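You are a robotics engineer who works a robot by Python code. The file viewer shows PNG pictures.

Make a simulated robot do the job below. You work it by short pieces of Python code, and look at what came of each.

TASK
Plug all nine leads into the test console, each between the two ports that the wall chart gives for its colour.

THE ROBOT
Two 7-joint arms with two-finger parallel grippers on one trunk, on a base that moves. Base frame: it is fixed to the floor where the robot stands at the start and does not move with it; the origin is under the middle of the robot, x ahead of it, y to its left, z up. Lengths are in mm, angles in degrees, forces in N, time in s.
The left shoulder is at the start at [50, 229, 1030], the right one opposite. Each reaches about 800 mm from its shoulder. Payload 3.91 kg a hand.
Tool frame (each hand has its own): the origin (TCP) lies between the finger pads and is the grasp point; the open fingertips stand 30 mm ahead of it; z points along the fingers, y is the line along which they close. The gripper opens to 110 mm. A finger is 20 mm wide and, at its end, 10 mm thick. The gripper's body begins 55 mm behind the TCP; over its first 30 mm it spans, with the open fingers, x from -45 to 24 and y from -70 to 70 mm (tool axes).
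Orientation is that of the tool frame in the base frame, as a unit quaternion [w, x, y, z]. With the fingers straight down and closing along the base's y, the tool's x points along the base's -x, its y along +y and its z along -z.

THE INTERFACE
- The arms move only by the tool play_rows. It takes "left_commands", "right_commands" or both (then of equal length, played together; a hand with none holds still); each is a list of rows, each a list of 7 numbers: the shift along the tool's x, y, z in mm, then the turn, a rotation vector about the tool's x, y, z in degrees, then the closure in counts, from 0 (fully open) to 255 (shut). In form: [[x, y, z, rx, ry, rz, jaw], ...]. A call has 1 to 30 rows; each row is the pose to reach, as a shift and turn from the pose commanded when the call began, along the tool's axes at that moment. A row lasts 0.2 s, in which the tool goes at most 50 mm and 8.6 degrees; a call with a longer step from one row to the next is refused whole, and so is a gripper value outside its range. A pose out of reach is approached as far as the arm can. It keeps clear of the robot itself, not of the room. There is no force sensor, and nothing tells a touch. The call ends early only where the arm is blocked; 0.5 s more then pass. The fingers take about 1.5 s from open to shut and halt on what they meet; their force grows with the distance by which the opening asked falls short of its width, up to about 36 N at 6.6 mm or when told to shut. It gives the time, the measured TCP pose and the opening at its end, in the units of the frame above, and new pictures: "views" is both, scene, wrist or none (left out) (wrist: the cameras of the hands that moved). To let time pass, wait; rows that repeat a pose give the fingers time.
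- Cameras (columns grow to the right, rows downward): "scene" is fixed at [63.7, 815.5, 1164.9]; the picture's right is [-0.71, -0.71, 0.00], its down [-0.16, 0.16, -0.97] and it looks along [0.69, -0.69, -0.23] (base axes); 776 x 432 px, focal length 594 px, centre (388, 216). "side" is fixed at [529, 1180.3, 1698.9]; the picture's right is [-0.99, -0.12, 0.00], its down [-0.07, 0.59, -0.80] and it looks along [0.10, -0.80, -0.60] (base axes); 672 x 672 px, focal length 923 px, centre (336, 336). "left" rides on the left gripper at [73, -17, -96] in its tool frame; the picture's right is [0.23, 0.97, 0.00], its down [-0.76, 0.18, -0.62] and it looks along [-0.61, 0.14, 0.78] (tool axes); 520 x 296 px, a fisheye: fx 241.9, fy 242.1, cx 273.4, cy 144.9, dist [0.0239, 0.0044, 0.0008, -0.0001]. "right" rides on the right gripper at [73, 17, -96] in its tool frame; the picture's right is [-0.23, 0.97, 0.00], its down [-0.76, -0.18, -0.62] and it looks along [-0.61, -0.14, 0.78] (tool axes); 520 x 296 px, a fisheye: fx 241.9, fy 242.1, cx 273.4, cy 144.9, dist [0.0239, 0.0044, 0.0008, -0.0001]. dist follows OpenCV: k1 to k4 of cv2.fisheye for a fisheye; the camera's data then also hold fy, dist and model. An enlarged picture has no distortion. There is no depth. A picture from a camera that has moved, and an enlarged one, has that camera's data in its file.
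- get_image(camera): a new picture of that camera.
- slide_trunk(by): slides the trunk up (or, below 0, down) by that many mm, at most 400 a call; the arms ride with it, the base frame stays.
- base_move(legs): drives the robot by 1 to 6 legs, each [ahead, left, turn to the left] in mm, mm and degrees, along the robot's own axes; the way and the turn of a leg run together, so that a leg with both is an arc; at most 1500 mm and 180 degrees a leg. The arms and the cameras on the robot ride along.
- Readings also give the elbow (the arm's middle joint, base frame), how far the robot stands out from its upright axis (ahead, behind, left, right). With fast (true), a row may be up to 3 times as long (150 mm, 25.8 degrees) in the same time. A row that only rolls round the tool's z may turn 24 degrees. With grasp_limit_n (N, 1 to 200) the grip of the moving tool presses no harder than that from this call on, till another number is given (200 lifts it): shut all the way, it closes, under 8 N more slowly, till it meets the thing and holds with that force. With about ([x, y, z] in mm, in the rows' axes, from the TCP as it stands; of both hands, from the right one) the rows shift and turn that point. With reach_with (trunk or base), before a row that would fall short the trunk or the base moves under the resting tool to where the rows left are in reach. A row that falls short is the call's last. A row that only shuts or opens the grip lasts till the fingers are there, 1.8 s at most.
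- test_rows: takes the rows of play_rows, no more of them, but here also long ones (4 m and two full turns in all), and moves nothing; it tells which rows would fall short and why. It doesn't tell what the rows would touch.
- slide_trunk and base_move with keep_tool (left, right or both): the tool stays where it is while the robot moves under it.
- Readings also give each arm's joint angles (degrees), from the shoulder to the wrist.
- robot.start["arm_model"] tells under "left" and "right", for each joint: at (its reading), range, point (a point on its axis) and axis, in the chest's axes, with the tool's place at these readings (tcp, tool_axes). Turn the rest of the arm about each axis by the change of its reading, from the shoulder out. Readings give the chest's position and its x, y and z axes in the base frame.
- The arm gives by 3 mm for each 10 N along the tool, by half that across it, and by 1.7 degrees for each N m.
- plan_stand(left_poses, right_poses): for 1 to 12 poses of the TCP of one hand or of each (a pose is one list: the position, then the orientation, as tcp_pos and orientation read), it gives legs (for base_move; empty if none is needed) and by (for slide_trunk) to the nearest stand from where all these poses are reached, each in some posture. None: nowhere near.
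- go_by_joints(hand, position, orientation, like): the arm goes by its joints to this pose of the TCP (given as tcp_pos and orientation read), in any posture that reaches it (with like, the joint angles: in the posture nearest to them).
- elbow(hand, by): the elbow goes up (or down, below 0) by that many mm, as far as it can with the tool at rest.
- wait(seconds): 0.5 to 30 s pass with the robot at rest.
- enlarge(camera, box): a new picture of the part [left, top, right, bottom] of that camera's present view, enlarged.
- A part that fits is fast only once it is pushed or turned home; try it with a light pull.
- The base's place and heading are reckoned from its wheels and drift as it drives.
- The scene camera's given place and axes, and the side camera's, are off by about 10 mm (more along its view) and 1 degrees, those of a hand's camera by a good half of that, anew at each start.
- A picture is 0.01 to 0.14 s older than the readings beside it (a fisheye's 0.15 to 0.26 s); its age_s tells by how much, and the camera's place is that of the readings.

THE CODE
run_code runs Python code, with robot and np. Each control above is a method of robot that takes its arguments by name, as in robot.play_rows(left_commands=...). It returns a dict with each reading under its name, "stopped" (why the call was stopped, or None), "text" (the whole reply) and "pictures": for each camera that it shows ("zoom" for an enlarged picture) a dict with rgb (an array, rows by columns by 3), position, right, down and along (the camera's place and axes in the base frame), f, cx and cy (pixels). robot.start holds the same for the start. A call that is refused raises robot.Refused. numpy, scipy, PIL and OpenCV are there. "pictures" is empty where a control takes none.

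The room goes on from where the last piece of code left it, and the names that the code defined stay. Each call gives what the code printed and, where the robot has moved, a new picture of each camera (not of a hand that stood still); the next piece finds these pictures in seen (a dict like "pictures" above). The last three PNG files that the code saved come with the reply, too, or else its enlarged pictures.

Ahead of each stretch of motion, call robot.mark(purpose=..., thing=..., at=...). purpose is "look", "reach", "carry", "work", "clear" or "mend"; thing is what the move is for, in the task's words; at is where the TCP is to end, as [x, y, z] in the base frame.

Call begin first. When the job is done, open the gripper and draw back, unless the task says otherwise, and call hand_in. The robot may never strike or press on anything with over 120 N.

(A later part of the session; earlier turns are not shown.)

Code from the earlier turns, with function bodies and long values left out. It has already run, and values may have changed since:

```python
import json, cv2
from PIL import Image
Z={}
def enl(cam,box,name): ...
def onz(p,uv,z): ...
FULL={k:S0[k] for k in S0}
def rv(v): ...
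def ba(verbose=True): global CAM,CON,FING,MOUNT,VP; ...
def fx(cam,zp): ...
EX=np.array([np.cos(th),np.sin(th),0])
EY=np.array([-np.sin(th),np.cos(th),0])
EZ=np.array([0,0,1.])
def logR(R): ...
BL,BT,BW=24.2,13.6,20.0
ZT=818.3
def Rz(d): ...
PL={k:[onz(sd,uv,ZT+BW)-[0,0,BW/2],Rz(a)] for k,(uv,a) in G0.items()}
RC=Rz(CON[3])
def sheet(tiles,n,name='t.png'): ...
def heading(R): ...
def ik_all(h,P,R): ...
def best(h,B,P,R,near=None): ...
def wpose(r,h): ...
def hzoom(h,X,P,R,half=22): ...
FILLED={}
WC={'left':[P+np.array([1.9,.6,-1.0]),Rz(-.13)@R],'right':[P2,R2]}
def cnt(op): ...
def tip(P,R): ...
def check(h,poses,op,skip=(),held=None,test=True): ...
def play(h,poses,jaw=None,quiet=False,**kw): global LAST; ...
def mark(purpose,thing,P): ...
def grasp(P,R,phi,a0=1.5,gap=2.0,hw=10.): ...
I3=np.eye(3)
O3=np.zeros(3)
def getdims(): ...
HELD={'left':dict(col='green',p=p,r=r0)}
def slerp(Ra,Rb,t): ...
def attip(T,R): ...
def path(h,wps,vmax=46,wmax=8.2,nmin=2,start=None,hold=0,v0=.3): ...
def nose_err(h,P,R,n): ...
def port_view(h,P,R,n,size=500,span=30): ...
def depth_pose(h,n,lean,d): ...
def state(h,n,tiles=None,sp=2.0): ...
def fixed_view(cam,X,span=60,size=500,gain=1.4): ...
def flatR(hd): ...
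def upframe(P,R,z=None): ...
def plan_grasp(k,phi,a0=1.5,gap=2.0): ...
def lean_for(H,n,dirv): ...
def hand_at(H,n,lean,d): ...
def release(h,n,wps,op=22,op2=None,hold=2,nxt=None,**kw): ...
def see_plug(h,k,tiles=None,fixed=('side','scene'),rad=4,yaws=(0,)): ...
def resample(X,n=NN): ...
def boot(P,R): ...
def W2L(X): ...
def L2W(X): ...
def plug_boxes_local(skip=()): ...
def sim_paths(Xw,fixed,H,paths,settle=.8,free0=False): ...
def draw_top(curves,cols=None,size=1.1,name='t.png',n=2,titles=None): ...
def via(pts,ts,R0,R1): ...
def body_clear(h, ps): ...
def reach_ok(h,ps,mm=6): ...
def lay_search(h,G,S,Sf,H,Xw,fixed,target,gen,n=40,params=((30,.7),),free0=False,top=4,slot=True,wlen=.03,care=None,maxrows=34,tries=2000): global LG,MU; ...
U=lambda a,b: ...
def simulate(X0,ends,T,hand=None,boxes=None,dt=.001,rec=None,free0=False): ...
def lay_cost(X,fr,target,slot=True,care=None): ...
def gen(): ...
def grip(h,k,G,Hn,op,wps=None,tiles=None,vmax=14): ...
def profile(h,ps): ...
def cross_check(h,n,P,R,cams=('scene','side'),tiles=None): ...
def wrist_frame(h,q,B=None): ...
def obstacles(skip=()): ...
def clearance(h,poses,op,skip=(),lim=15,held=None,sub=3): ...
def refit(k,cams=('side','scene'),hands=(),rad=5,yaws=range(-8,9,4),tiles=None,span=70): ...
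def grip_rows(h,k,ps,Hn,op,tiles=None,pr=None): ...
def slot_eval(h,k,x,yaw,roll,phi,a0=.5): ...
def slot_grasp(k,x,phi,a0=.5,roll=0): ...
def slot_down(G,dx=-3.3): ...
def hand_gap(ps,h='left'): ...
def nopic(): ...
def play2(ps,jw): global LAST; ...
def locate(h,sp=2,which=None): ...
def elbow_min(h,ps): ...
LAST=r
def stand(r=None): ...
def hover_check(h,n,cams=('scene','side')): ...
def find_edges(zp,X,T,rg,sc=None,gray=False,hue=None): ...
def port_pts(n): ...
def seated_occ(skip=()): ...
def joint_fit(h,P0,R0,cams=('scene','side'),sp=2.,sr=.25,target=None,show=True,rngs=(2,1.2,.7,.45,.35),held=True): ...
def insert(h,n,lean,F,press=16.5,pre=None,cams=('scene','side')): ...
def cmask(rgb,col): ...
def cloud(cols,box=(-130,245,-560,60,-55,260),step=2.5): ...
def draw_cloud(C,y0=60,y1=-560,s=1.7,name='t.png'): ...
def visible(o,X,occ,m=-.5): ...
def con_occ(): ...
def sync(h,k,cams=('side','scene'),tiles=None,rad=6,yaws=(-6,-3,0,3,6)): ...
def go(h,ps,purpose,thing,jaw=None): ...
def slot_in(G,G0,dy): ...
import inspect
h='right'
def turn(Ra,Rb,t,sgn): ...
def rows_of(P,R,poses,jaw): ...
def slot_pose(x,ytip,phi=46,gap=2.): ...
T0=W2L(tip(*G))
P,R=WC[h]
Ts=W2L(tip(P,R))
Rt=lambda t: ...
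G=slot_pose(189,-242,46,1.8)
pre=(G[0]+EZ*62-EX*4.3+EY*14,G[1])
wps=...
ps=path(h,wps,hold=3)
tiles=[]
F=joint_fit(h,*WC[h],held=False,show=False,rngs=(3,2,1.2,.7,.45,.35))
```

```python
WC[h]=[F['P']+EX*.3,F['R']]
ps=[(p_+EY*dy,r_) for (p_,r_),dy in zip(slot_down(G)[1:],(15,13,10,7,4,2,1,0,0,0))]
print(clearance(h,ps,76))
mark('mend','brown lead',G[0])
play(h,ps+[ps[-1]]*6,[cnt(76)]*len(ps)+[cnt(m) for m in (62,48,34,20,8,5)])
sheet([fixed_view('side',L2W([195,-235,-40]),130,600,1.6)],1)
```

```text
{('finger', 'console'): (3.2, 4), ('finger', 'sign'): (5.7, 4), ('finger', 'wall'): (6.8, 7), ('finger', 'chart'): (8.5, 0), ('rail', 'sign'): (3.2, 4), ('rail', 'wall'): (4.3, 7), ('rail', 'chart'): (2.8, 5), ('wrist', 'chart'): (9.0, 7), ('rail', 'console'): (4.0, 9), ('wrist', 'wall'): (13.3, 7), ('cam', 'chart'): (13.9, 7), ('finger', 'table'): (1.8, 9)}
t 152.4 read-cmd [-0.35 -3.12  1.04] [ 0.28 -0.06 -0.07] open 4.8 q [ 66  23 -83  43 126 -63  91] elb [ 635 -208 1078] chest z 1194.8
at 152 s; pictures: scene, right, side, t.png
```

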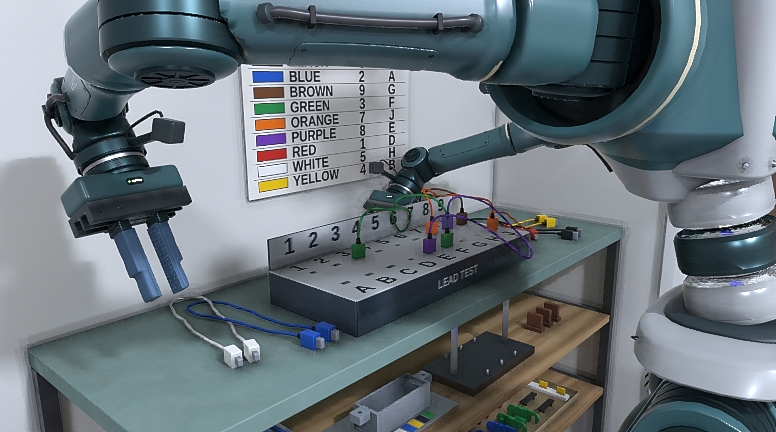

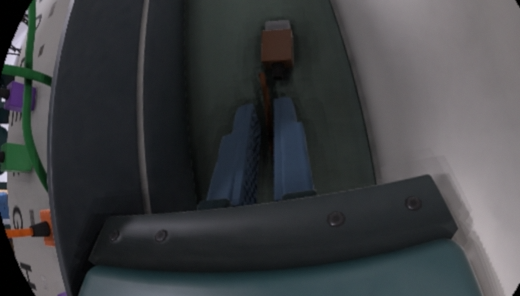

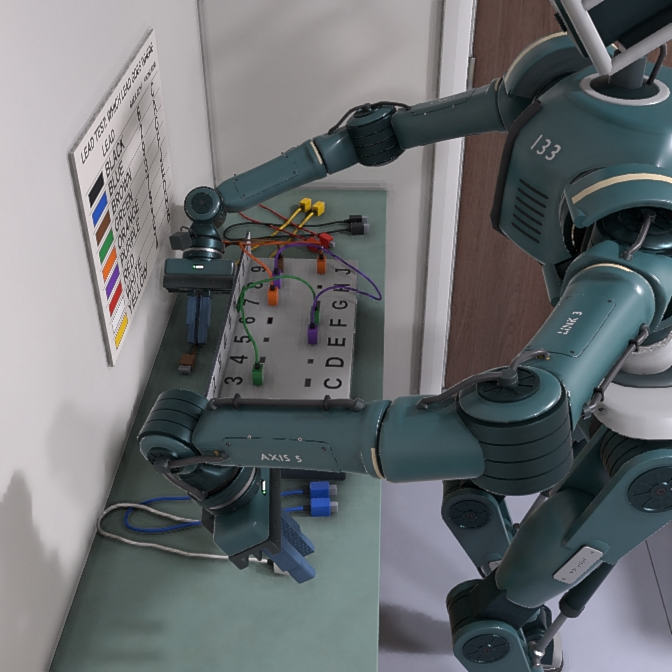

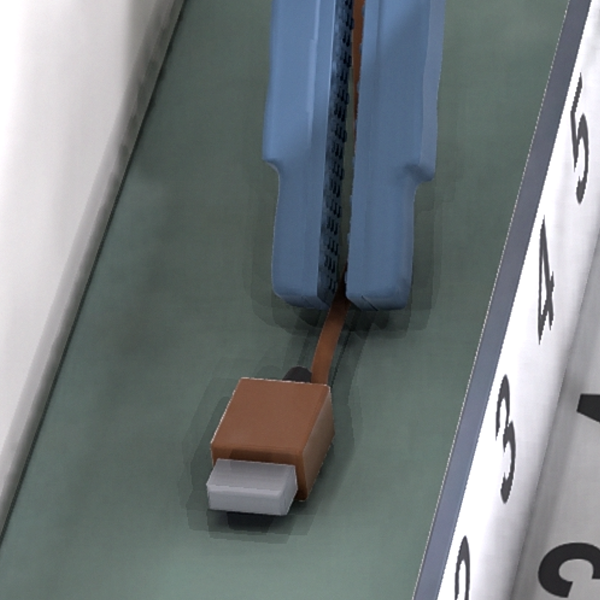

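```python
enl('side',[165,330,215,380],'a')
X=onz(fx('side',FULL['side']),(186.5,362),ZT+8); print(W2L(X))
zp=hzoom(h,X,*WC[h],60); Image.fromarray(np.clip(zp['rgb']*2.,0,255).astype(np.uint8)).save('b.png')
PL['brown1']=[np.r_[X[:2],ZT+7],flatR(92)]; tiles=[]
refit('brown1',cams=('side',),rad=6,yaws=range(-12,13,4),tiles=tiles); p,r=see_plug(h,'brown1',tiles,rad=4); sheet([cv2.resize(t,(450,450)) for t in tiles],2)
```

```text
[ 196.24 -197.01  -47.59]
brown1 [890.62 103.13 825.31] [ 190.84 -191.83  -48.58] moved [-5.72  4.81  0.01] hd 101.4 zrow [ 0.    1.   -0.01] score 0.41 rms 0.10 n 12
brown1 seen-known [-5.46 -0.31 -0.31] yaw 0.7 score 0.60 rms 0.11 n 85
at 153 s; pictures: a.png, b.png, t.png
```

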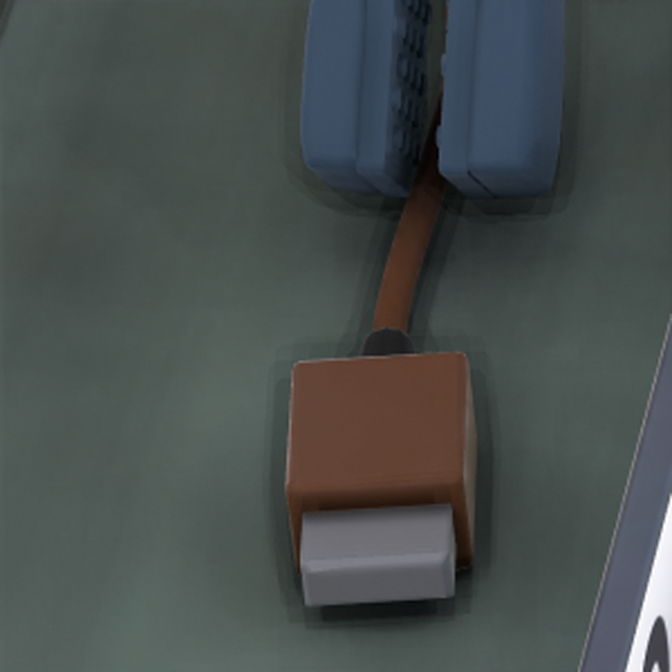

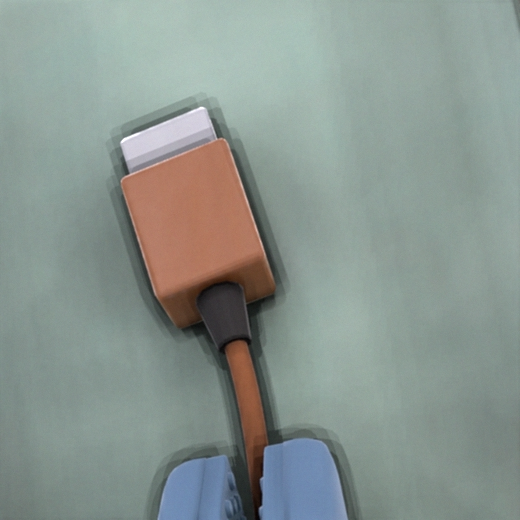

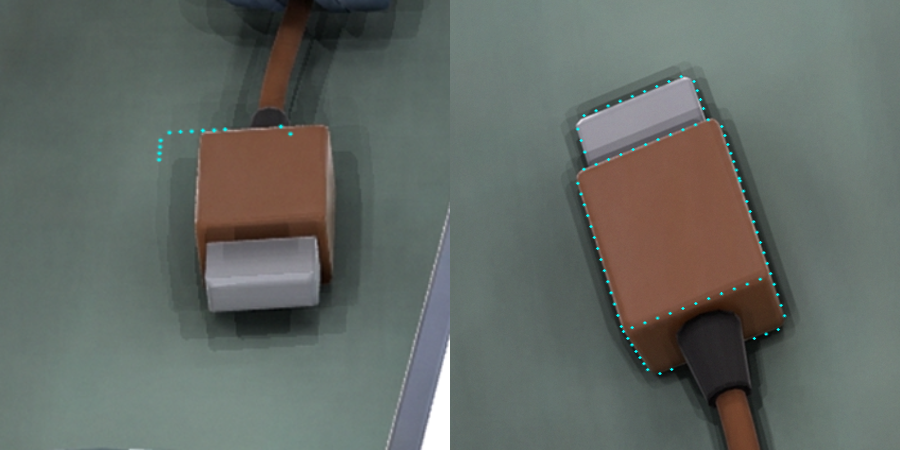

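```python
PL['brown1']=[p,r]; print(W2L(p),heading(r))
def slot_grasp_flat(k,x,phi,a0=1.,gap=1.8):
    c=W2L(PL[k][0]); F_=RC@Rz(90); G=grasp(L2W([x,c[1],ZT+7-CON[2]]),F_,phi,a0,gap,7.); g0=grasp(O3,I3,phi,a0,gap,7.)
    return G,dict(col=k[:-1],p=-g0[1].T@g0[0],r=g0[1].T@rv([90,0,0]),w=BW,phi=phi)
B=stand()
for phi in (42,46,50):
    G2,Hn=slot_grasp_flat('brown1',189,phi)
    print(phi,W2L(tip(*G2)),clearance(h,[G2],40,skip=('brown1',)))
    for l in (1,-1):
        S=hand_at(Hn,'G',l,10); print('   ',l,RC.T@S[1][:,2],best(h,B,*S),body_clear(h,[S]),clearance(h,[S],28,held=None))
```

```text
[ 185.37 -191.79  -48.9 ] 102.11863182634181
42 [ 189.   -190.79  -47.1 ] {('finger', 'table'): (1.8, 0), ('rail', 'console'): (4.1, 0), ('rail', 'sign'): (6.5, 0), ('rail', 'wall'): (4.3, 0), ('cam', 'chart'): (13.9, 0), ('wrist', 'wall'): (13.3, 0), ('wrist', 'chart'): (9.0, 0)}
    1 [ 0.74 -0.   -0.67] (np.float64(7.647942542410419), array([-17.13,  -5.21, -18.91, 136.35, -20.28, -73.71,   9.61]), array([284.74, -93.96, 894.17])) 38.350763682912316 {('finger', 'console'): (3.6, 0), ('finger', 'plugF'): (13.5, 0)}
    -1 [-0.74  0.   -0.67] (np.float64(17.175883840959955), array([  90.7 ,   13.77, -129.15,   58.99,  141.04,  -97.82, -147.96]), array([ 667.89, -160.92, 1185.31])) 246.88518134349476 {('finger', 'console'): (3.6, 0), ('finger', 'plugF'): (13.5, 0), ('finger', 'plug7'): (14.1, 0)}
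46 [ 189.   -190.79  -46.6 ] {('finger', 'table'): (1.8, 0), ('rail', 'console'): (4.0, 0), ('rail', 'sign'): (6.5, 0), ('rail', 'wall'): (4.3, 0), ('cam', 'chart'): (13.9, 0), ('wrist', 'wall'): (13.3, 0), ('wrist', 'chart'): (9.0, 0)}
    1 [ 0.69 -0.   -0.72] (np.float64(7.837786282911992), array([-13.79,  -5.74, -18.59, 136.16, -19.09, -80.75,   8.78]), array([302.24, -89.96, 890.75])) 48.49397714793031 {('finger', 'console'): (4.1, 0), ('finger', 'plugF'): (13.1, 0)}
    -1 [-0.69  0.   -0.72] (np.float64(20.55775404281512), array([  91.49,   16.81, -125.68,   64.26,  136.35,  -94.44, -144.62]), array([ 665.71, -176.48, 1190.37])) 246.90237193131543 {('finger', 'console'): (4.1, 0), ('finger', 'plugF'): (13.1, 0), ('cam', 'sign'): (14.7, 0)}
50 [ 189.   -190.79  -46.13] {('finger', 'table'): (1.8, 0), ('rail', 'console'): (4.0, 0), ('rail', 'sign'): (6.5, 0), ('rail', 'wall'): (4.3, 0), ('cam', 'chart'): (13.9, 0), ('wrist', 'wall'): (13.3, 0), ('wrist', 'chart'): (9.0, 0)}
    1 [ 0.64 -0.   -0.77] (np.float64(8.415428075914434), array([-10.35,  -6.29, -18.12, 135.58, -17.97, -87.51,   8.12]), array([320.43, -85.89, 888.34])) 59.41511799562443 {('finger', 'console'): (4.6, 0), ('finger', 'plugF'): (12.9, 0)}
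    -1 [-0.64  0.   -0.77] (np.float64(23.401303535466468), array([  91.79,   19.8 , -122.17,   69.26,  131.38,  -91.6 , -141.13]), array([ 662.69, -191.7 , 1192.84])) 246.8508211119364 {('finger', 'console'): (4.6, 0), ('finger', 'plugF'): (12.9, 0), ('cam', 'sign'): (14.0, 0)}
at 153 s; pictures: none, as the robot has not moved
```

```python
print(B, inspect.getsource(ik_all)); print([ (j['range']) for j in robot.start['arm_model']['right']['joints']] if 'joints' in robot.start['arm_model']['right'] else robot.start['arm_model']['right'])
for phi in (52,56,60,63):
    G2,Hn=slot_grasp_flat('brown1',189,phi)
    print(phi,W2L(tip(*G2)),best(h,B,*G2)[:2],clearance(h,[G2],40,skip=('brown1',),lim=30))
    for l in (1,-1):
        S=hand_at(Hn,'G',l,10); print('   ',l,best(h,B,*S),'%.0f'%body_clear(h,[S]),clearance(h,[S],28,held=None,lim=25))
        if l==1: print('      ',[(dx,dz,round(best(h,(B[0]+dx,B[1],B[2],B[3]+dz),*S)[0])) for dx,dz in((-50,0),(-100,0),(0,60),(0,120))])
```

```text
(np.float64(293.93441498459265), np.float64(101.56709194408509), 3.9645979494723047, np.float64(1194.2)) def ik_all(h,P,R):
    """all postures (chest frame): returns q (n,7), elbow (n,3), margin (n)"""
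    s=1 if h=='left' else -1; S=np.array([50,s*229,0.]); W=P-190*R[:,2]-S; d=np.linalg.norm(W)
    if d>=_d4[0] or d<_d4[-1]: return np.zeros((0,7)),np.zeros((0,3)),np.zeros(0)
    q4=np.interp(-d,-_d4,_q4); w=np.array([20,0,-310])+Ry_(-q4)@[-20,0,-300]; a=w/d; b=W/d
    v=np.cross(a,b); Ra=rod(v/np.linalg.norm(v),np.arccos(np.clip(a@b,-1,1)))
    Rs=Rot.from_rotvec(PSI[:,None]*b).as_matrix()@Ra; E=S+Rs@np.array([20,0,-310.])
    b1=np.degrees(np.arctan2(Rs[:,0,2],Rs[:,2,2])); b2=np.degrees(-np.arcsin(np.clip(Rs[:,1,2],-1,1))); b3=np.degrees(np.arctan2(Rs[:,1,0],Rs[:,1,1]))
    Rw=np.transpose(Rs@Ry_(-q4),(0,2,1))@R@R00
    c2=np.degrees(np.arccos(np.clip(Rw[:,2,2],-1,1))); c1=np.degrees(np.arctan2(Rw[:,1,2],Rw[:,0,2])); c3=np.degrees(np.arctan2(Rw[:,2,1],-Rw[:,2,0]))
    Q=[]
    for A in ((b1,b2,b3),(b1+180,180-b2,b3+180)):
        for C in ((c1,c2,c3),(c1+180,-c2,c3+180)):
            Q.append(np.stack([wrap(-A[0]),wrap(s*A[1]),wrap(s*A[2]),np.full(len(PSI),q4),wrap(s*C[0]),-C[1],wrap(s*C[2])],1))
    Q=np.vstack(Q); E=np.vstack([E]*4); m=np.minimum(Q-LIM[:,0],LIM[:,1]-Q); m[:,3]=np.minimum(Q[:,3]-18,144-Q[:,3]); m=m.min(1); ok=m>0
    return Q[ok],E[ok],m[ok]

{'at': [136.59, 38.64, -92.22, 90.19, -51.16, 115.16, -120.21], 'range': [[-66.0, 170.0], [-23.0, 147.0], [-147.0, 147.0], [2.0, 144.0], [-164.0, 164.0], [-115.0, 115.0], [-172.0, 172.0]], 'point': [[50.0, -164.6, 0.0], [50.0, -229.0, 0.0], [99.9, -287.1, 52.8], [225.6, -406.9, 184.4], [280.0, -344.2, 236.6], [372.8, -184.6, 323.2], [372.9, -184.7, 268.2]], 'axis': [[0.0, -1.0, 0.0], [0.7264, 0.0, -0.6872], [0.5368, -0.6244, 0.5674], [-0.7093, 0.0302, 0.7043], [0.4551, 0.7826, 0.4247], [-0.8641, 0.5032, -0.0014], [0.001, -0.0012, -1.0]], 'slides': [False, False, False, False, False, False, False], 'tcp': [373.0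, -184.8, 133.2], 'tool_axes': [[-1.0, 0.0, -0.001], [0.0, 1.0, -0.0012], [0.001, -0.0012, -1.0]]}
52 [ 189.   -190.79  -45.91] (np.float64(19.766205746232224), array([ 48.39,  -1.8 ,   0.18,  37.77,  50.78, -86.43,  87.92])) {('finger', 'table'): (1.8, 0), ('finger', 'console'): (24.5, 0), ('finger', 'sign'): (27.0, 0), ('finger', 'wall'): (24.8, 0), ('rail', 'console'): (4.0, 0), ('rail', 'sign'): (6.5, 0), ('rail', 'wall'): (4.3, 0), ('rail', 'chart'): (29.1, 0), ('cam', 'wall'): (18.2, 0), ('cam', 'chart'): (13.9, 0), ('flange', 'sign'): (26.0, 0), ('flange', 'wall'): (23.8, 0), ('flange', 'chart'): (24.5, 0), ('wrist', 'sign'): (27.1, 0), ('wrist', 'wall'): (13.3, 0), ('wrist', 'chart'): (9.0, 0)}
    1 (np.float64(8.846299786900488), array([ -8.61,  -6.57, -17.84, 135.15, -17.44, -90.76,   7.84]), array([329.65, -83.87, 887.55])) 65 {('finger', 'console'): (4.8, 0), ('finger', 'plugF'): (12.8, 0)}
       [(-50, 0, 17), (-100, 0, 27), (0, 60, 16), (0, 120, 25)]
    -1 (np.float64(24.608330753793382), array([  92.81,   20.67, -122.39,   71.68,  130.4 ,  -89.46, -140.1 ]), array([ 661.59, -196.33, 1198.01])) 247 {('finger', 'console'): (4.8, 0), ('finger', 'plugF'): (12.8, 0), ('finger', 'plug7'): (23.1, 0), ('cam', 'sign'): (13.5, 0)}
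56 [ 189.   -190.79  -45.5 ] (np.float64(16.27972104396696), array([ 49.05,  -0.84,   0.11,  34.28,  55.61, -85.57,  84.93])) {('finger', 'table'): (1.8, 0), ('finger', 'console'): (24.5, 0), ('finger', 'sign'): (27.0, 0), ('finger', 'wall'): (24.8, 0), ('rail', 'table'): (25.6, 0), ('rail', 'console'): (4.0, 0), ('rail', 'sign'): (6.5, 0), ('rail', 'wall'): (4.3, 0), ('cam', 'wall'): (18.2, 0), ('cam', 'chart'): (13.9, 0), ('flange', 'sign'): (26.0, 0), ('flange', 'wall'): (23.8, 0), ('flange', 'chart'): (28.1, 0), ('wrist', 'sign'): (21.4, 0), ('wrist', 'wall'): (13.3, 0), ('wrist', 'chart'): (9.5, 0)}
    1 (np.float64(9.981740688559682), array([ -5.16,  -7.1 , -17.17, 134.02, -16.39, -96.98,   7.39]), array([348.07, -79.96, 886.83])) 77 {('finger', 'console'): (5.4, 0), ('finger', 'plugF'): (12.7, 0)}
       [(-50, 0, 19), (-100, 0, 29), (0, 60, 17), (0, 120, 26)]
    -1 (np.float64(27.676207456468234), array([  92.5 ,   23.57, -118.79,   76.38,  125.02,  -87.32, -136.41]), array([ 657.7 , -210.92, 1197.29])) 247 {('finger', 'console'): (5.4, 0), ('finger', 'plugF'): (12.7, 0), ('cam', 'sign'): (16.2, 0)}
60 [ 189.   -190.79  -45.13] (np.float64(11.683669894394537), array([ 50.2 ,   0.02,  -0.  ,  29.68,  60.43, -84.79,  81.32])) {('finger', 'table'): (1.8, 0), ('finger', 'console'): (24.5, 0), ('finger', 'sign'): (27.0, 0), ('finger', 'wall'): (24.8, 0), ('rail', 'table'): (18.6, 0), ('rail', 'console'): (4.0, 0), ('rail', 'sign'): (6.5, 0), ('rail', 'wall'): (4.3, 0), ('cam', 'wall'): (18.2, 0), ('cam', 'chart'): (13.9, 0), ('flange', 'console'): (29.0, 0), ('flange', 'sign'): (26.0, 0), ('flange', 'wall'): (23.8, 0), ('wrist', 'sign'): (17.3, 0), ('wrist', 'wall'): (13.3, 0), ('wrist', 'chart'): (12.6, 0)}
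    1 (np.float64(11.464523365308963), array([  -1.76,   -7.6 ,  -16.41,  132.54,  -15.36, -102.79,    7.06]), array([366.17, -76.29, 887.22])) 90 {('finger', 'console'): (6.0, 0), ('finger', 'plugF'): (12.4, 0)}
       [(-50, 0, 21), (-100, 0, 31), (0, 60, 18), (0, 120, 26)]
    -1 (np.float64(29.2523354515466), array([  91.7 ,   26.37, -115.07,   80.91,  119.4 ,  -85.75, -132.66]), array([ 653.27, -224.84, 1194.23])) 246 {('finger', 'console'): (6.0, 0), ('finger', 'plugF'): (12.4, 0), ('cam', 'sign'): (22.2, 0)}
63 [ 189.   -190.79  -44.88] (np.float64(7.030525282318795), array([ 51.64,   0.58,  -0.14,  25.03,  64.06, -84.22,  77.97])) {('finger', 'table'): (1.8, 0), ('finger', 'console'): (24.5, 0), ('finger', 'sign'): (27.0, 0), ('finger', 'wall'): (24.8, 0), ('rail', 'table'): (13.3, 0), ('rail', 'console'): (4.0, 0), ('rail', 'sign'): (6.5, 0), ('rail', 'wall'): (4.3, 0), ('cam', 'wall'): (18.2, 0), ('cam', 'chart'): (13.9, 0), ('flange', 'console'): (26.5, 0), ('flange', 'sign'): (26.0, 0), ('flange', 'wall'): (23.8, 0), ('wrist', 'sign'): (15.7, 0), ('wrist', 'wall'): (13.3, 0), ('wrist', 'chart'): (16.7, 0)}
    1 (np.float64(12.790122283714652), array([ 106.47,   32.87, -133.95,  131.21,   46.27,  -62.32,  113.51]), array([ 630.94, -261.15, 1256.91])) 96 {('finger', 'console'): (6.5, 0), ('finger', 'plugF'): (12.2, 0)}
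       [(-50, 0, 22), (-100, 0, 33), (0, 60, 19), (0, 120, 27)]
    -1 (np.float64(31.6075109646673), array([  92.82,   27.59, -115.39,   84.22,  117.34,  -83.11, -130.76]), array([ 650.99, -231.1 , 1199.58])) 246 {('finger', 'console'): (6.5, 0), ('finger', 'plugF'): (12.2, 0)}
at 153 s; pictures: none, as the robot has not moved
```

```python
G2,Hn=slot_grasp_flat('brown1',189,50)
mark('reach','brown lead',G2[0]); P,R=WC[h]
play(h,[(P,R)]+[attip(tip(P,R)+EY*d+EZ*.3,slerp(R,G2[1],t)) for d,t in((3,.15),(8,.4),(13,.65),(16,.85),(16.5,.9),(16.5,.9),(16.5,.9))],cnt(44))
tiles=[]; p,r=see_plug(h,'brown1',tiles,rad=10,yaws=range(-20,21,5)); print(W2L(p),heading(r)); tiles.append(fixed_view('side',p,110,450,1.6)); sheet(tiles,2)
```

```text
t 155.2 read-cmd [-1.3  -2.27  1.87] [-0.17 -0.03  0.02] open 43.9 q [ 65  21 -81  41 128 -63  89] elb [ 633 -198 1070] chest z 1194.8
brown1 seen-known [ 0.05 -0.08 -0.49] yaw 0.5 score 0.85 rms 0.06 n 86
[ 185.41 -191.87  -49.39] 102.58614423519325
at 155 s; pictures: scene, right, side, t.png
```

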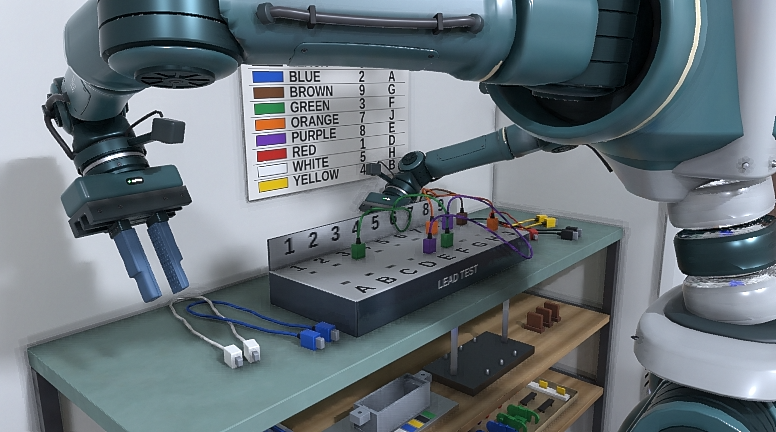

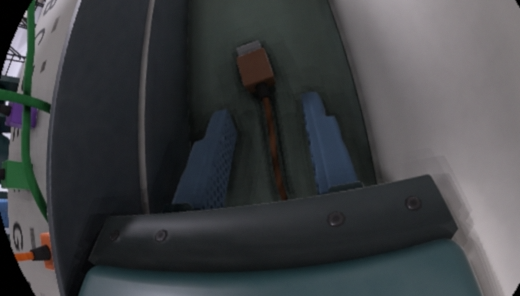

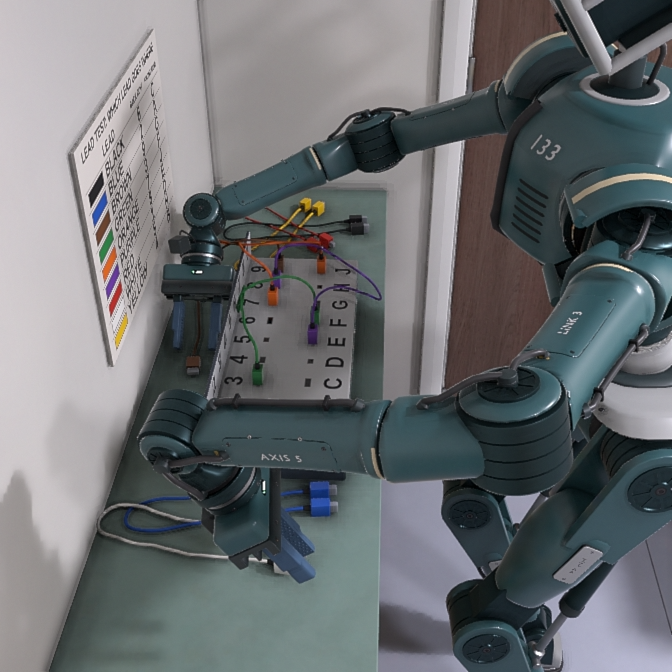

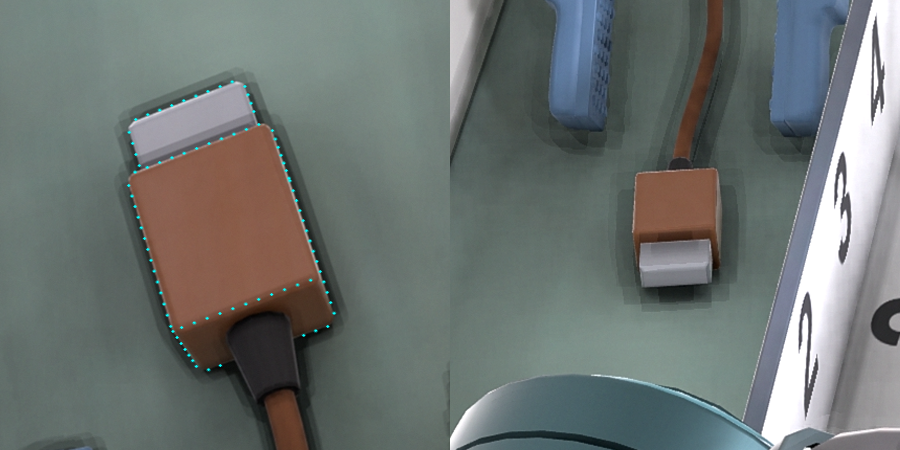

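```python
WC[h][0]=WC[h][0]+EZ*.6; PL['brown1']=[np.r_[p[:2],ZT+7],r]
G2,Hn=slot_grasp_flat('brown1',188.3,50)
ps=path(h,[G2],vmax=14); print(clearance(h,ps,44,skip=('brown1',)))
tiles=[]; grip_rows(h,'brown1',ps,Hn,44,tiles,pr=(2,1,.15,.3,.3,2))
tiles=[cv2.resize(t,(450,450)) for t in tiles]+[fixed_view('side',p,110,450,1.6)]; sheet(tiles,2)
```

```text
{('finger', 'table'): (1.8, 4), ('rail', 'console'): (3.3, 5), ('rail', 'sign'): (5.8, 5), ('rail', 'wall'): (4.4, 0), ('cam', 'chart'): (14.0, 0), ('wrist', 'wall'): (13.4, 0), ('wrist', 'chart'): (9.1, 0)}
t 157.3 read-cmd [-2.21 -2.9   0.04] [ 0.11  0.04 -0.07] open 19.0 q [ 66  18 -84  41 130 -60  90] elb [ 638 -180 1068] chest z 1193.0
in hand: off [ 2.83 -0.47 -0.08] [ 0.06 -0.01 -0.62] sd [0.19 0.43 0.09 0.29 0.23 0.61] rms 0.08 n 55
at 157 s; pictures: scene, right, side, t.png
```

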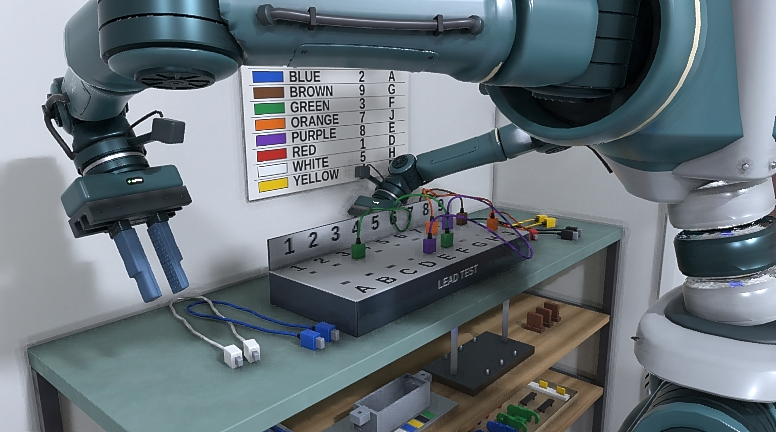

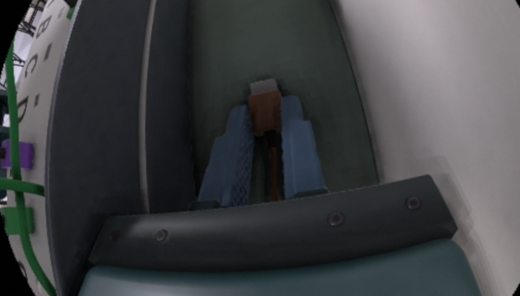

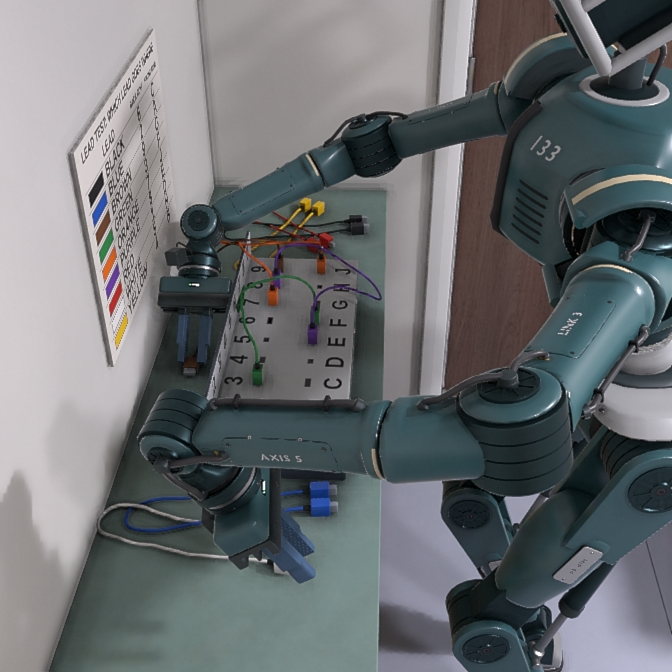

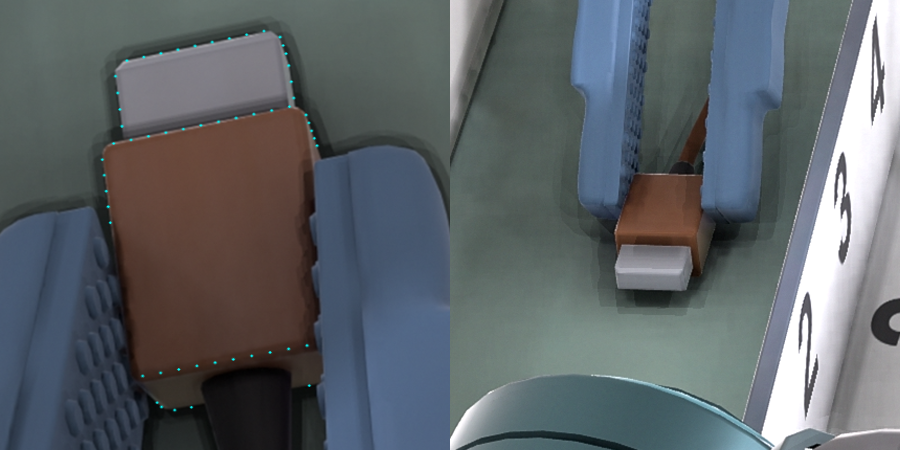

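```python
def swing(Ra,Rb,ts,tr,sgn):
    """tool axis moves on the short way (share ts), roll about it (share tr) in the given sense"""
    v=np.cross(Ra[:,2],Rb[:,2]); n_=np.linalg.norm(v); w=v/max(n_,1e-9)*np.degrees(np.arctan2(n_,Ra[:,2]@Rb[:,2]))
    a=np.degrees(logR((rv(w)@Ra).T@Rb))[2]
    if sgn and np.sign(a)!=sgn: a+=sgn*360
    return rv(w*ts)@Ra@Rz(a*tr)
H=HELD[h]; l=lean_for(H,'G',EX); S=hand_at(H,'G',l,-7); print(l,RC.T@S[1][:,2],W2L(tip(*S)))
P,R=WC[h]; T0=W2L(tip(P,R)); Rt=lambda a,b:swing(R,S[1],a,b,-1)
print(np.degrees(logR(Rt(1,0).T@Rt(1,.5)))*2)
first=[attip(L2W(T0+d),R) for d in([-.2,0,4],[-1.2,0,13],[-2.1,-1,27],[-2.1,-3,44],[-2.1,-6,64])]
Tg=W2L(tip(*S))
wps=[attip(L2W([176,-200,48]),R),attip(L2W([154,-206,88]),R),attip(L2W([112,-222,124]),Rt(.03,.1)),attip(L2W([62,-248,146]),Rt(.2,.35)),attip(L2W([25,-274,146]),Rt(.55,.66)),attip(L2W([6,-290,122]),Rt(.9,.92)),attip(L2W(Tg+[0,0,50]),S[1]),S]
ps=first+path(h,wps,hold=3,start=first[-1],v0=.55)
check(h,ps,19,held=(H['p'],H['r']),test=True); profile(h,ps[::3]); print(elbow_min(h,ps))
```

```text
-1 [-0.63 -0.   -0.77] [   2.91 -294.95   30.86]
[   0.      0.   -251.12]
46 rows; ik: min margin 3, max step 10, end [  78   26  -93   72  111 -106 -131], none at []
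  clear: {('finger', 'table'): (5.8, 0), ('rail', 'console'): (2.6, 1), ('rail', 'sign'): (3.7, 4), ('rail', 'wall'): (5.2, 0), ('cam', 'chart'): (14.8, 0), ('plug', 'table'): (3.3, 0), ('wrist', 'wall'): (14.2, 0), ('wrist', 'chart'): (9.9, 0), ('rail', 'chart'): (2.8, 4), ('plug', 'console'): (7.0, 42)}
  test: every row is in reach
23/386 32/384 49/360 48/319 46/278 45/249 41/239 37/250 34/273 31/266 27/259 23/253 22/249 20/246 22/246 22/246
-319.89294297300023
at 157 s; pictures: scene, side
```

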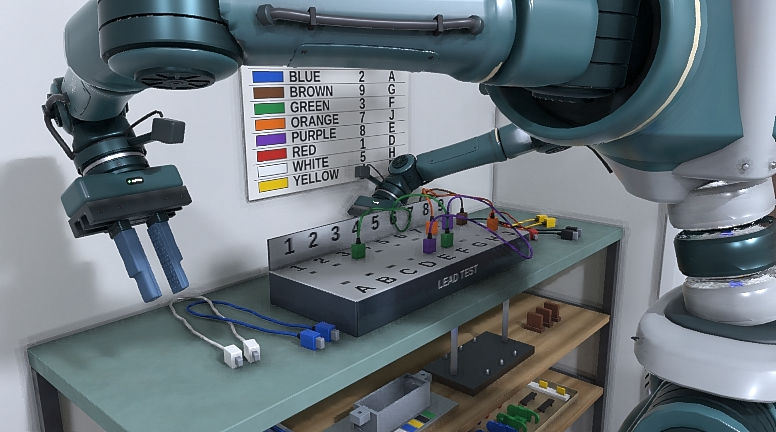

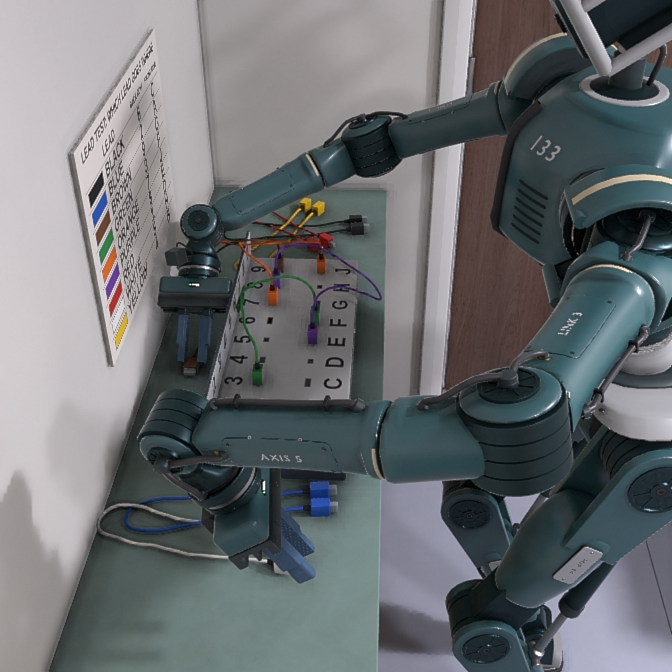

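```python
go(h,ps,'carry','brown lead')
F=joint_fit(h,*WC[h],target='G',rngs=(3,2,1.2,.7,.45,.35))
enl('side',[170,170,400,400],'a'); enl('scene',[340,130,600,275],'b')
```

```text
t 162.4 read-cmd [-0.51 -3.26  0.5 ] [0.25 0.28 0.15] open 19.0 q [ 78  44 -73  91 119 -85   6] elb [ 604 -309 1153] chest z 1194.5
t 167.1 read-cmd [-0.18 -2.58  0.23] [-0.07  0.12 -0.02] open 19.1 q [  83   26 -100   72  117 -103 -133] elb [ 650 -218 1154] chest z 1192.4
blobs G 0.03 edges 4:13/0.17 5:6/0.20 6:11/0.09 7:3/0.10 8:2/0.15 B:13/0.05 C:14/0.06 D:14/0.07 E:4/0.14 F:4/0.15 H:13/0.12 J:4/0.14 hand:46/0.10 scene:66/0.10 side:40/0.16
hand-cmd [ 1.1  -1.62  0.25] [-0.1   0.16  0.09] slip [ 0.15 -0.46  0.08  0.35 -0.41  0.4 ]
NOSE [ 0.54 -2.04  7.17] sd [0.07 0.08 0.04]
at 167 s; pictures: scene, right, side, t.png, a.png, b.png
```

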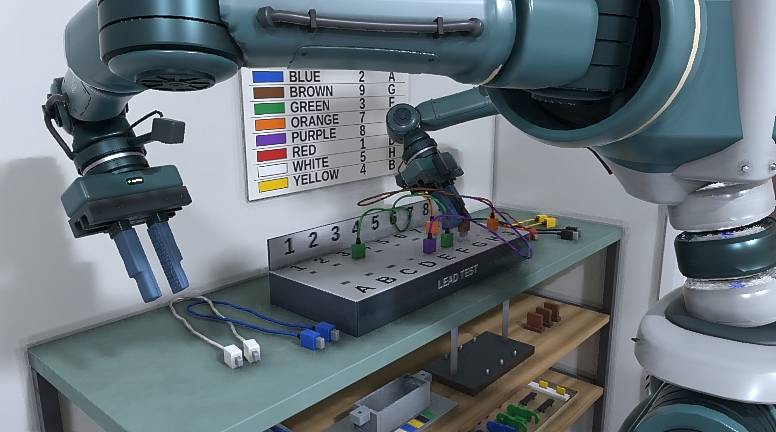

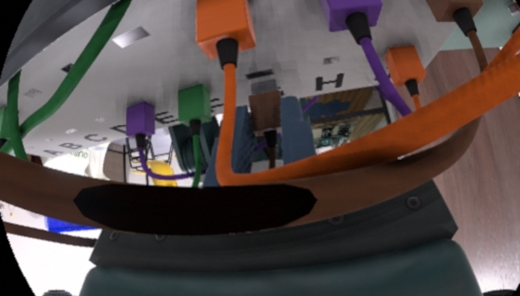

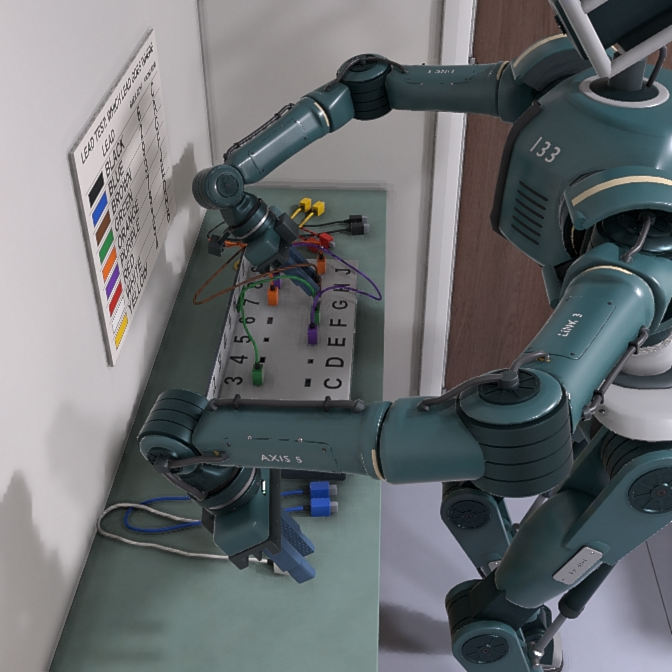

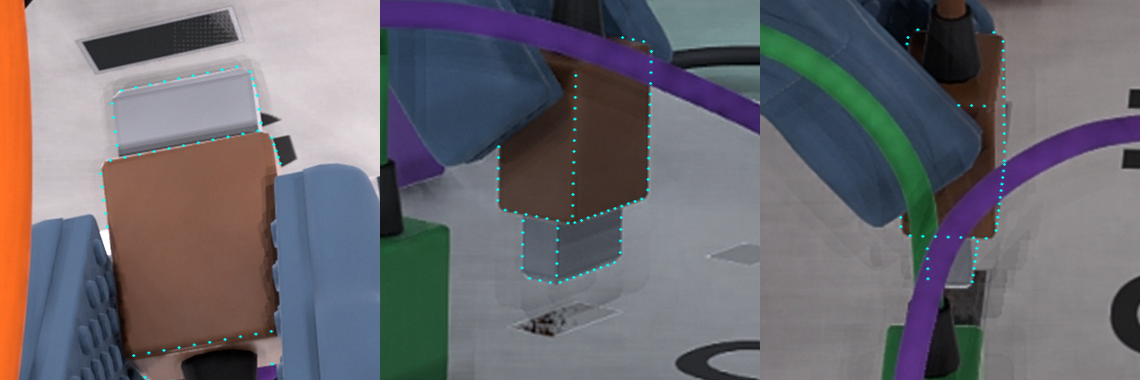

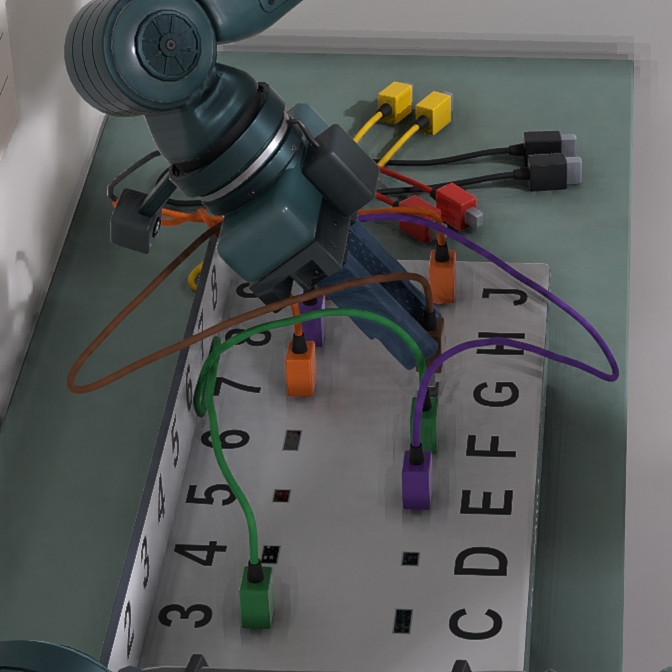

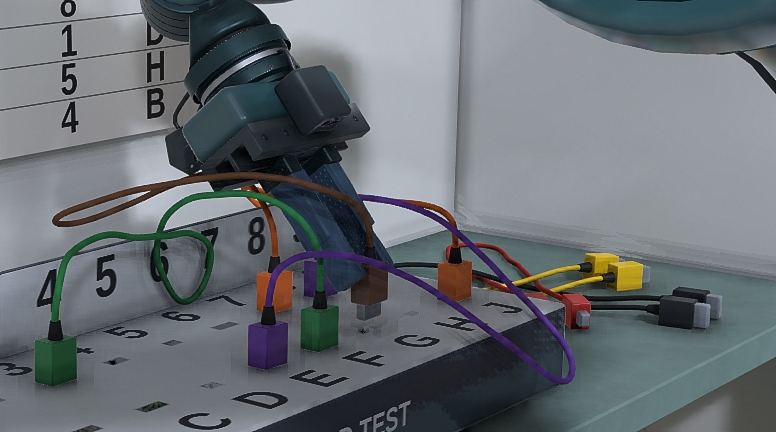

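```python
F=insert(h,'G',l,F)
enl('side',[170,170,400,400],'a')
```

```text
t 170.6 read-cmd [-1.61 -1.23 -2.12] [ 0.18 -0.69  0.2 ] open 19.1 q [  81   25 -101   71  115 -101 -135] elb [ 652 -214 1146] chest z 1194.6
blobs  0.00 edges 7:1/0.11 8:1/0.18 9:1/0.20 B:0/0.00 C:12/0.03 D:14/0.04 E:4/0.12 F:4/0.12 H:14/0.12 J:3/0.11 hand:18/0.13 scene:31/0.13 side:25/0.17
hand-cmd [-0.18  0.43 -2.1 ] [ 0.08 -0.12  0.29] slip [-0.14 -0.17 -0.11  0.09  0.04  0.23]
NOSE [ -0.14   0.51 -10.01] sd [0.14 0.12 0.1 ]
SEATED, HOLDS
at 171 s; pictures: scene, right, side, t.png, a.png
```

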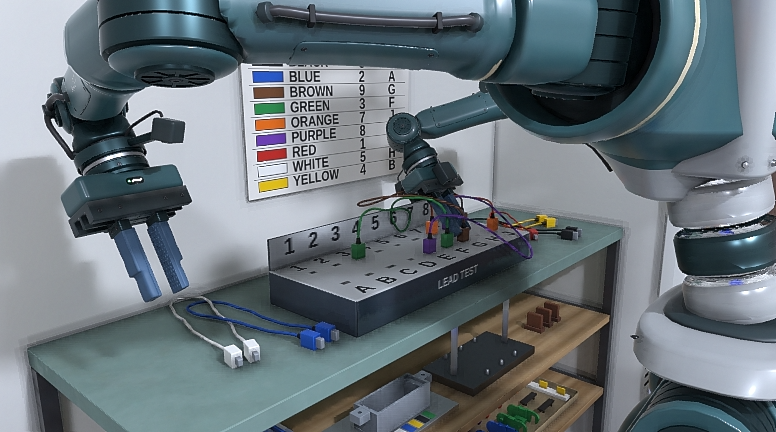

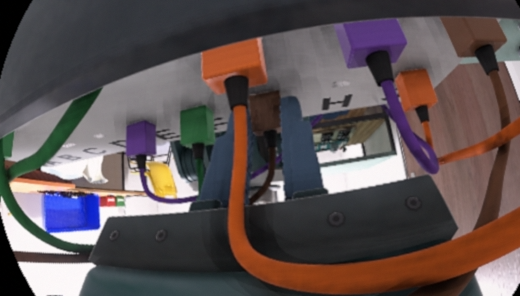

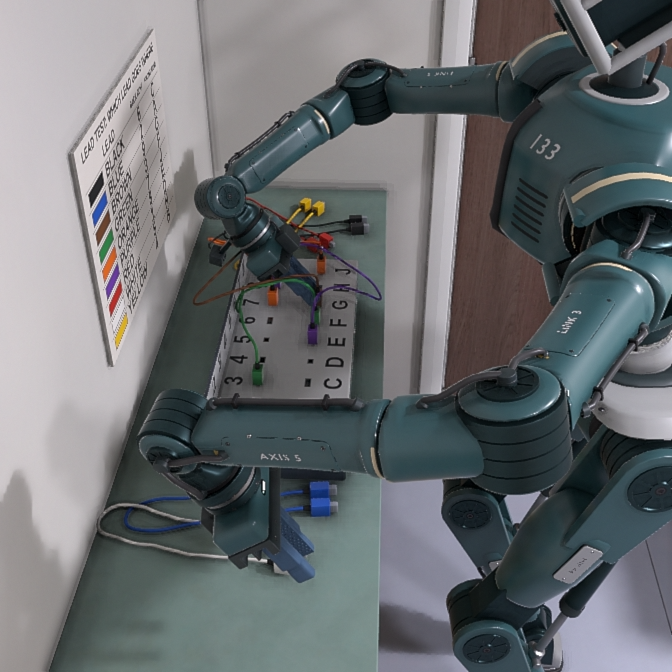

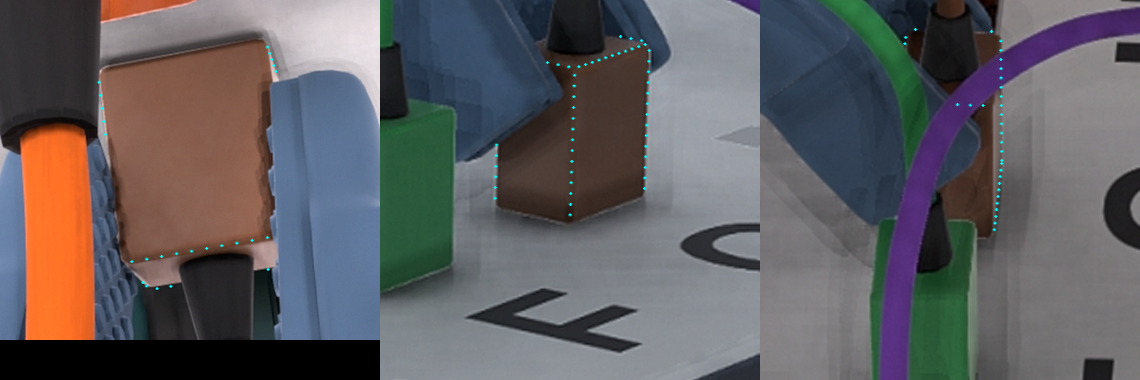

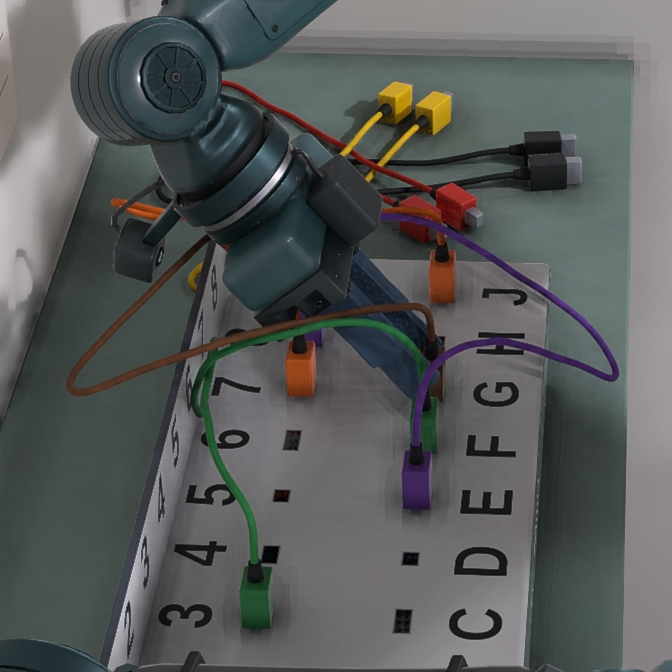

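```python
print([ (k,v['rgb'].shape) for k,v in Z.items()][:30])
enl('side',[215,180,385,290],'a'); enl('scene',[470,200,600,260],'b')
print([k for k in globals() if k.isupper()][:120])
```

```text
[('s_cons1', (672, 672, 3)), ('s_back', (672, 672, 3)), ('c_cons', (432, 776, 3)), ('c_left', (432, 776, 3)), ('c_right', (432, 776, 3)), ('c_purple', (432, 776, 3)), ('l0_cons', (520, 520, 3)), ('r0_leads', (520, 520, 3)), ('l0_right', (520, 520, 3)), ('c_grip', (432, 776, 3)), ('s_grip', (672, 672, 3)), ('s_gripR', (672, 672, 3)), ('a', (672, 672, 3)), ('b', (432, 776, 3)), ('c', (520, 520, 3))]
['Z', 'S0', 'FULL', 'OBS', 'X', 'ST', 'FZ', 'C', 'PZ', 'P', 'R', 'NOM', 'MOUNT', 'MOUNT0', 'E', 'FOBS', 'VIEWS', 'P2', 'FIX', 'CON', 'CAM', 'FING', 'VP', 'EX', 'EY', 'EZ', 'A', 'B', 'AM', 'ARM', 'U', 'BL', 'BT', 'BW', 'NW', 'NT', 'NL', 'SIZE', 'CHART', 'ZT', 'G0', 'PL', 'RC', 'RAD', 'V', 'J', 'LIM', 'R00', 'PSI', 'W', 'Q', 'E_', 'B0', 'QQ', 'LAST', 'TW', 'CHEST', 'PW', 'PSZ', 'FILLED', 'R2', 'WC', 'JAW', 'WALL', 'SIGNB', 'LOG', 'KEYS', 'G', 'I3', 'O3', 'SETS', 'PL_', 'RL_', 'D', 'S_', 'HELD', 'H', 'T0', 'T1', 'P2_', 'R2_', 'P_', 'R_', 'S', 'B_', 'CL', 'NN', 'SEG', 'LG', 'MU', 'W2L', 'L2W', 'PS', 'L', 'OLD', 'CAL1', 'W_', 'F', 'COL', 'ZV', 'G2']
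at 171 s; pictures: a.png, b.png
```

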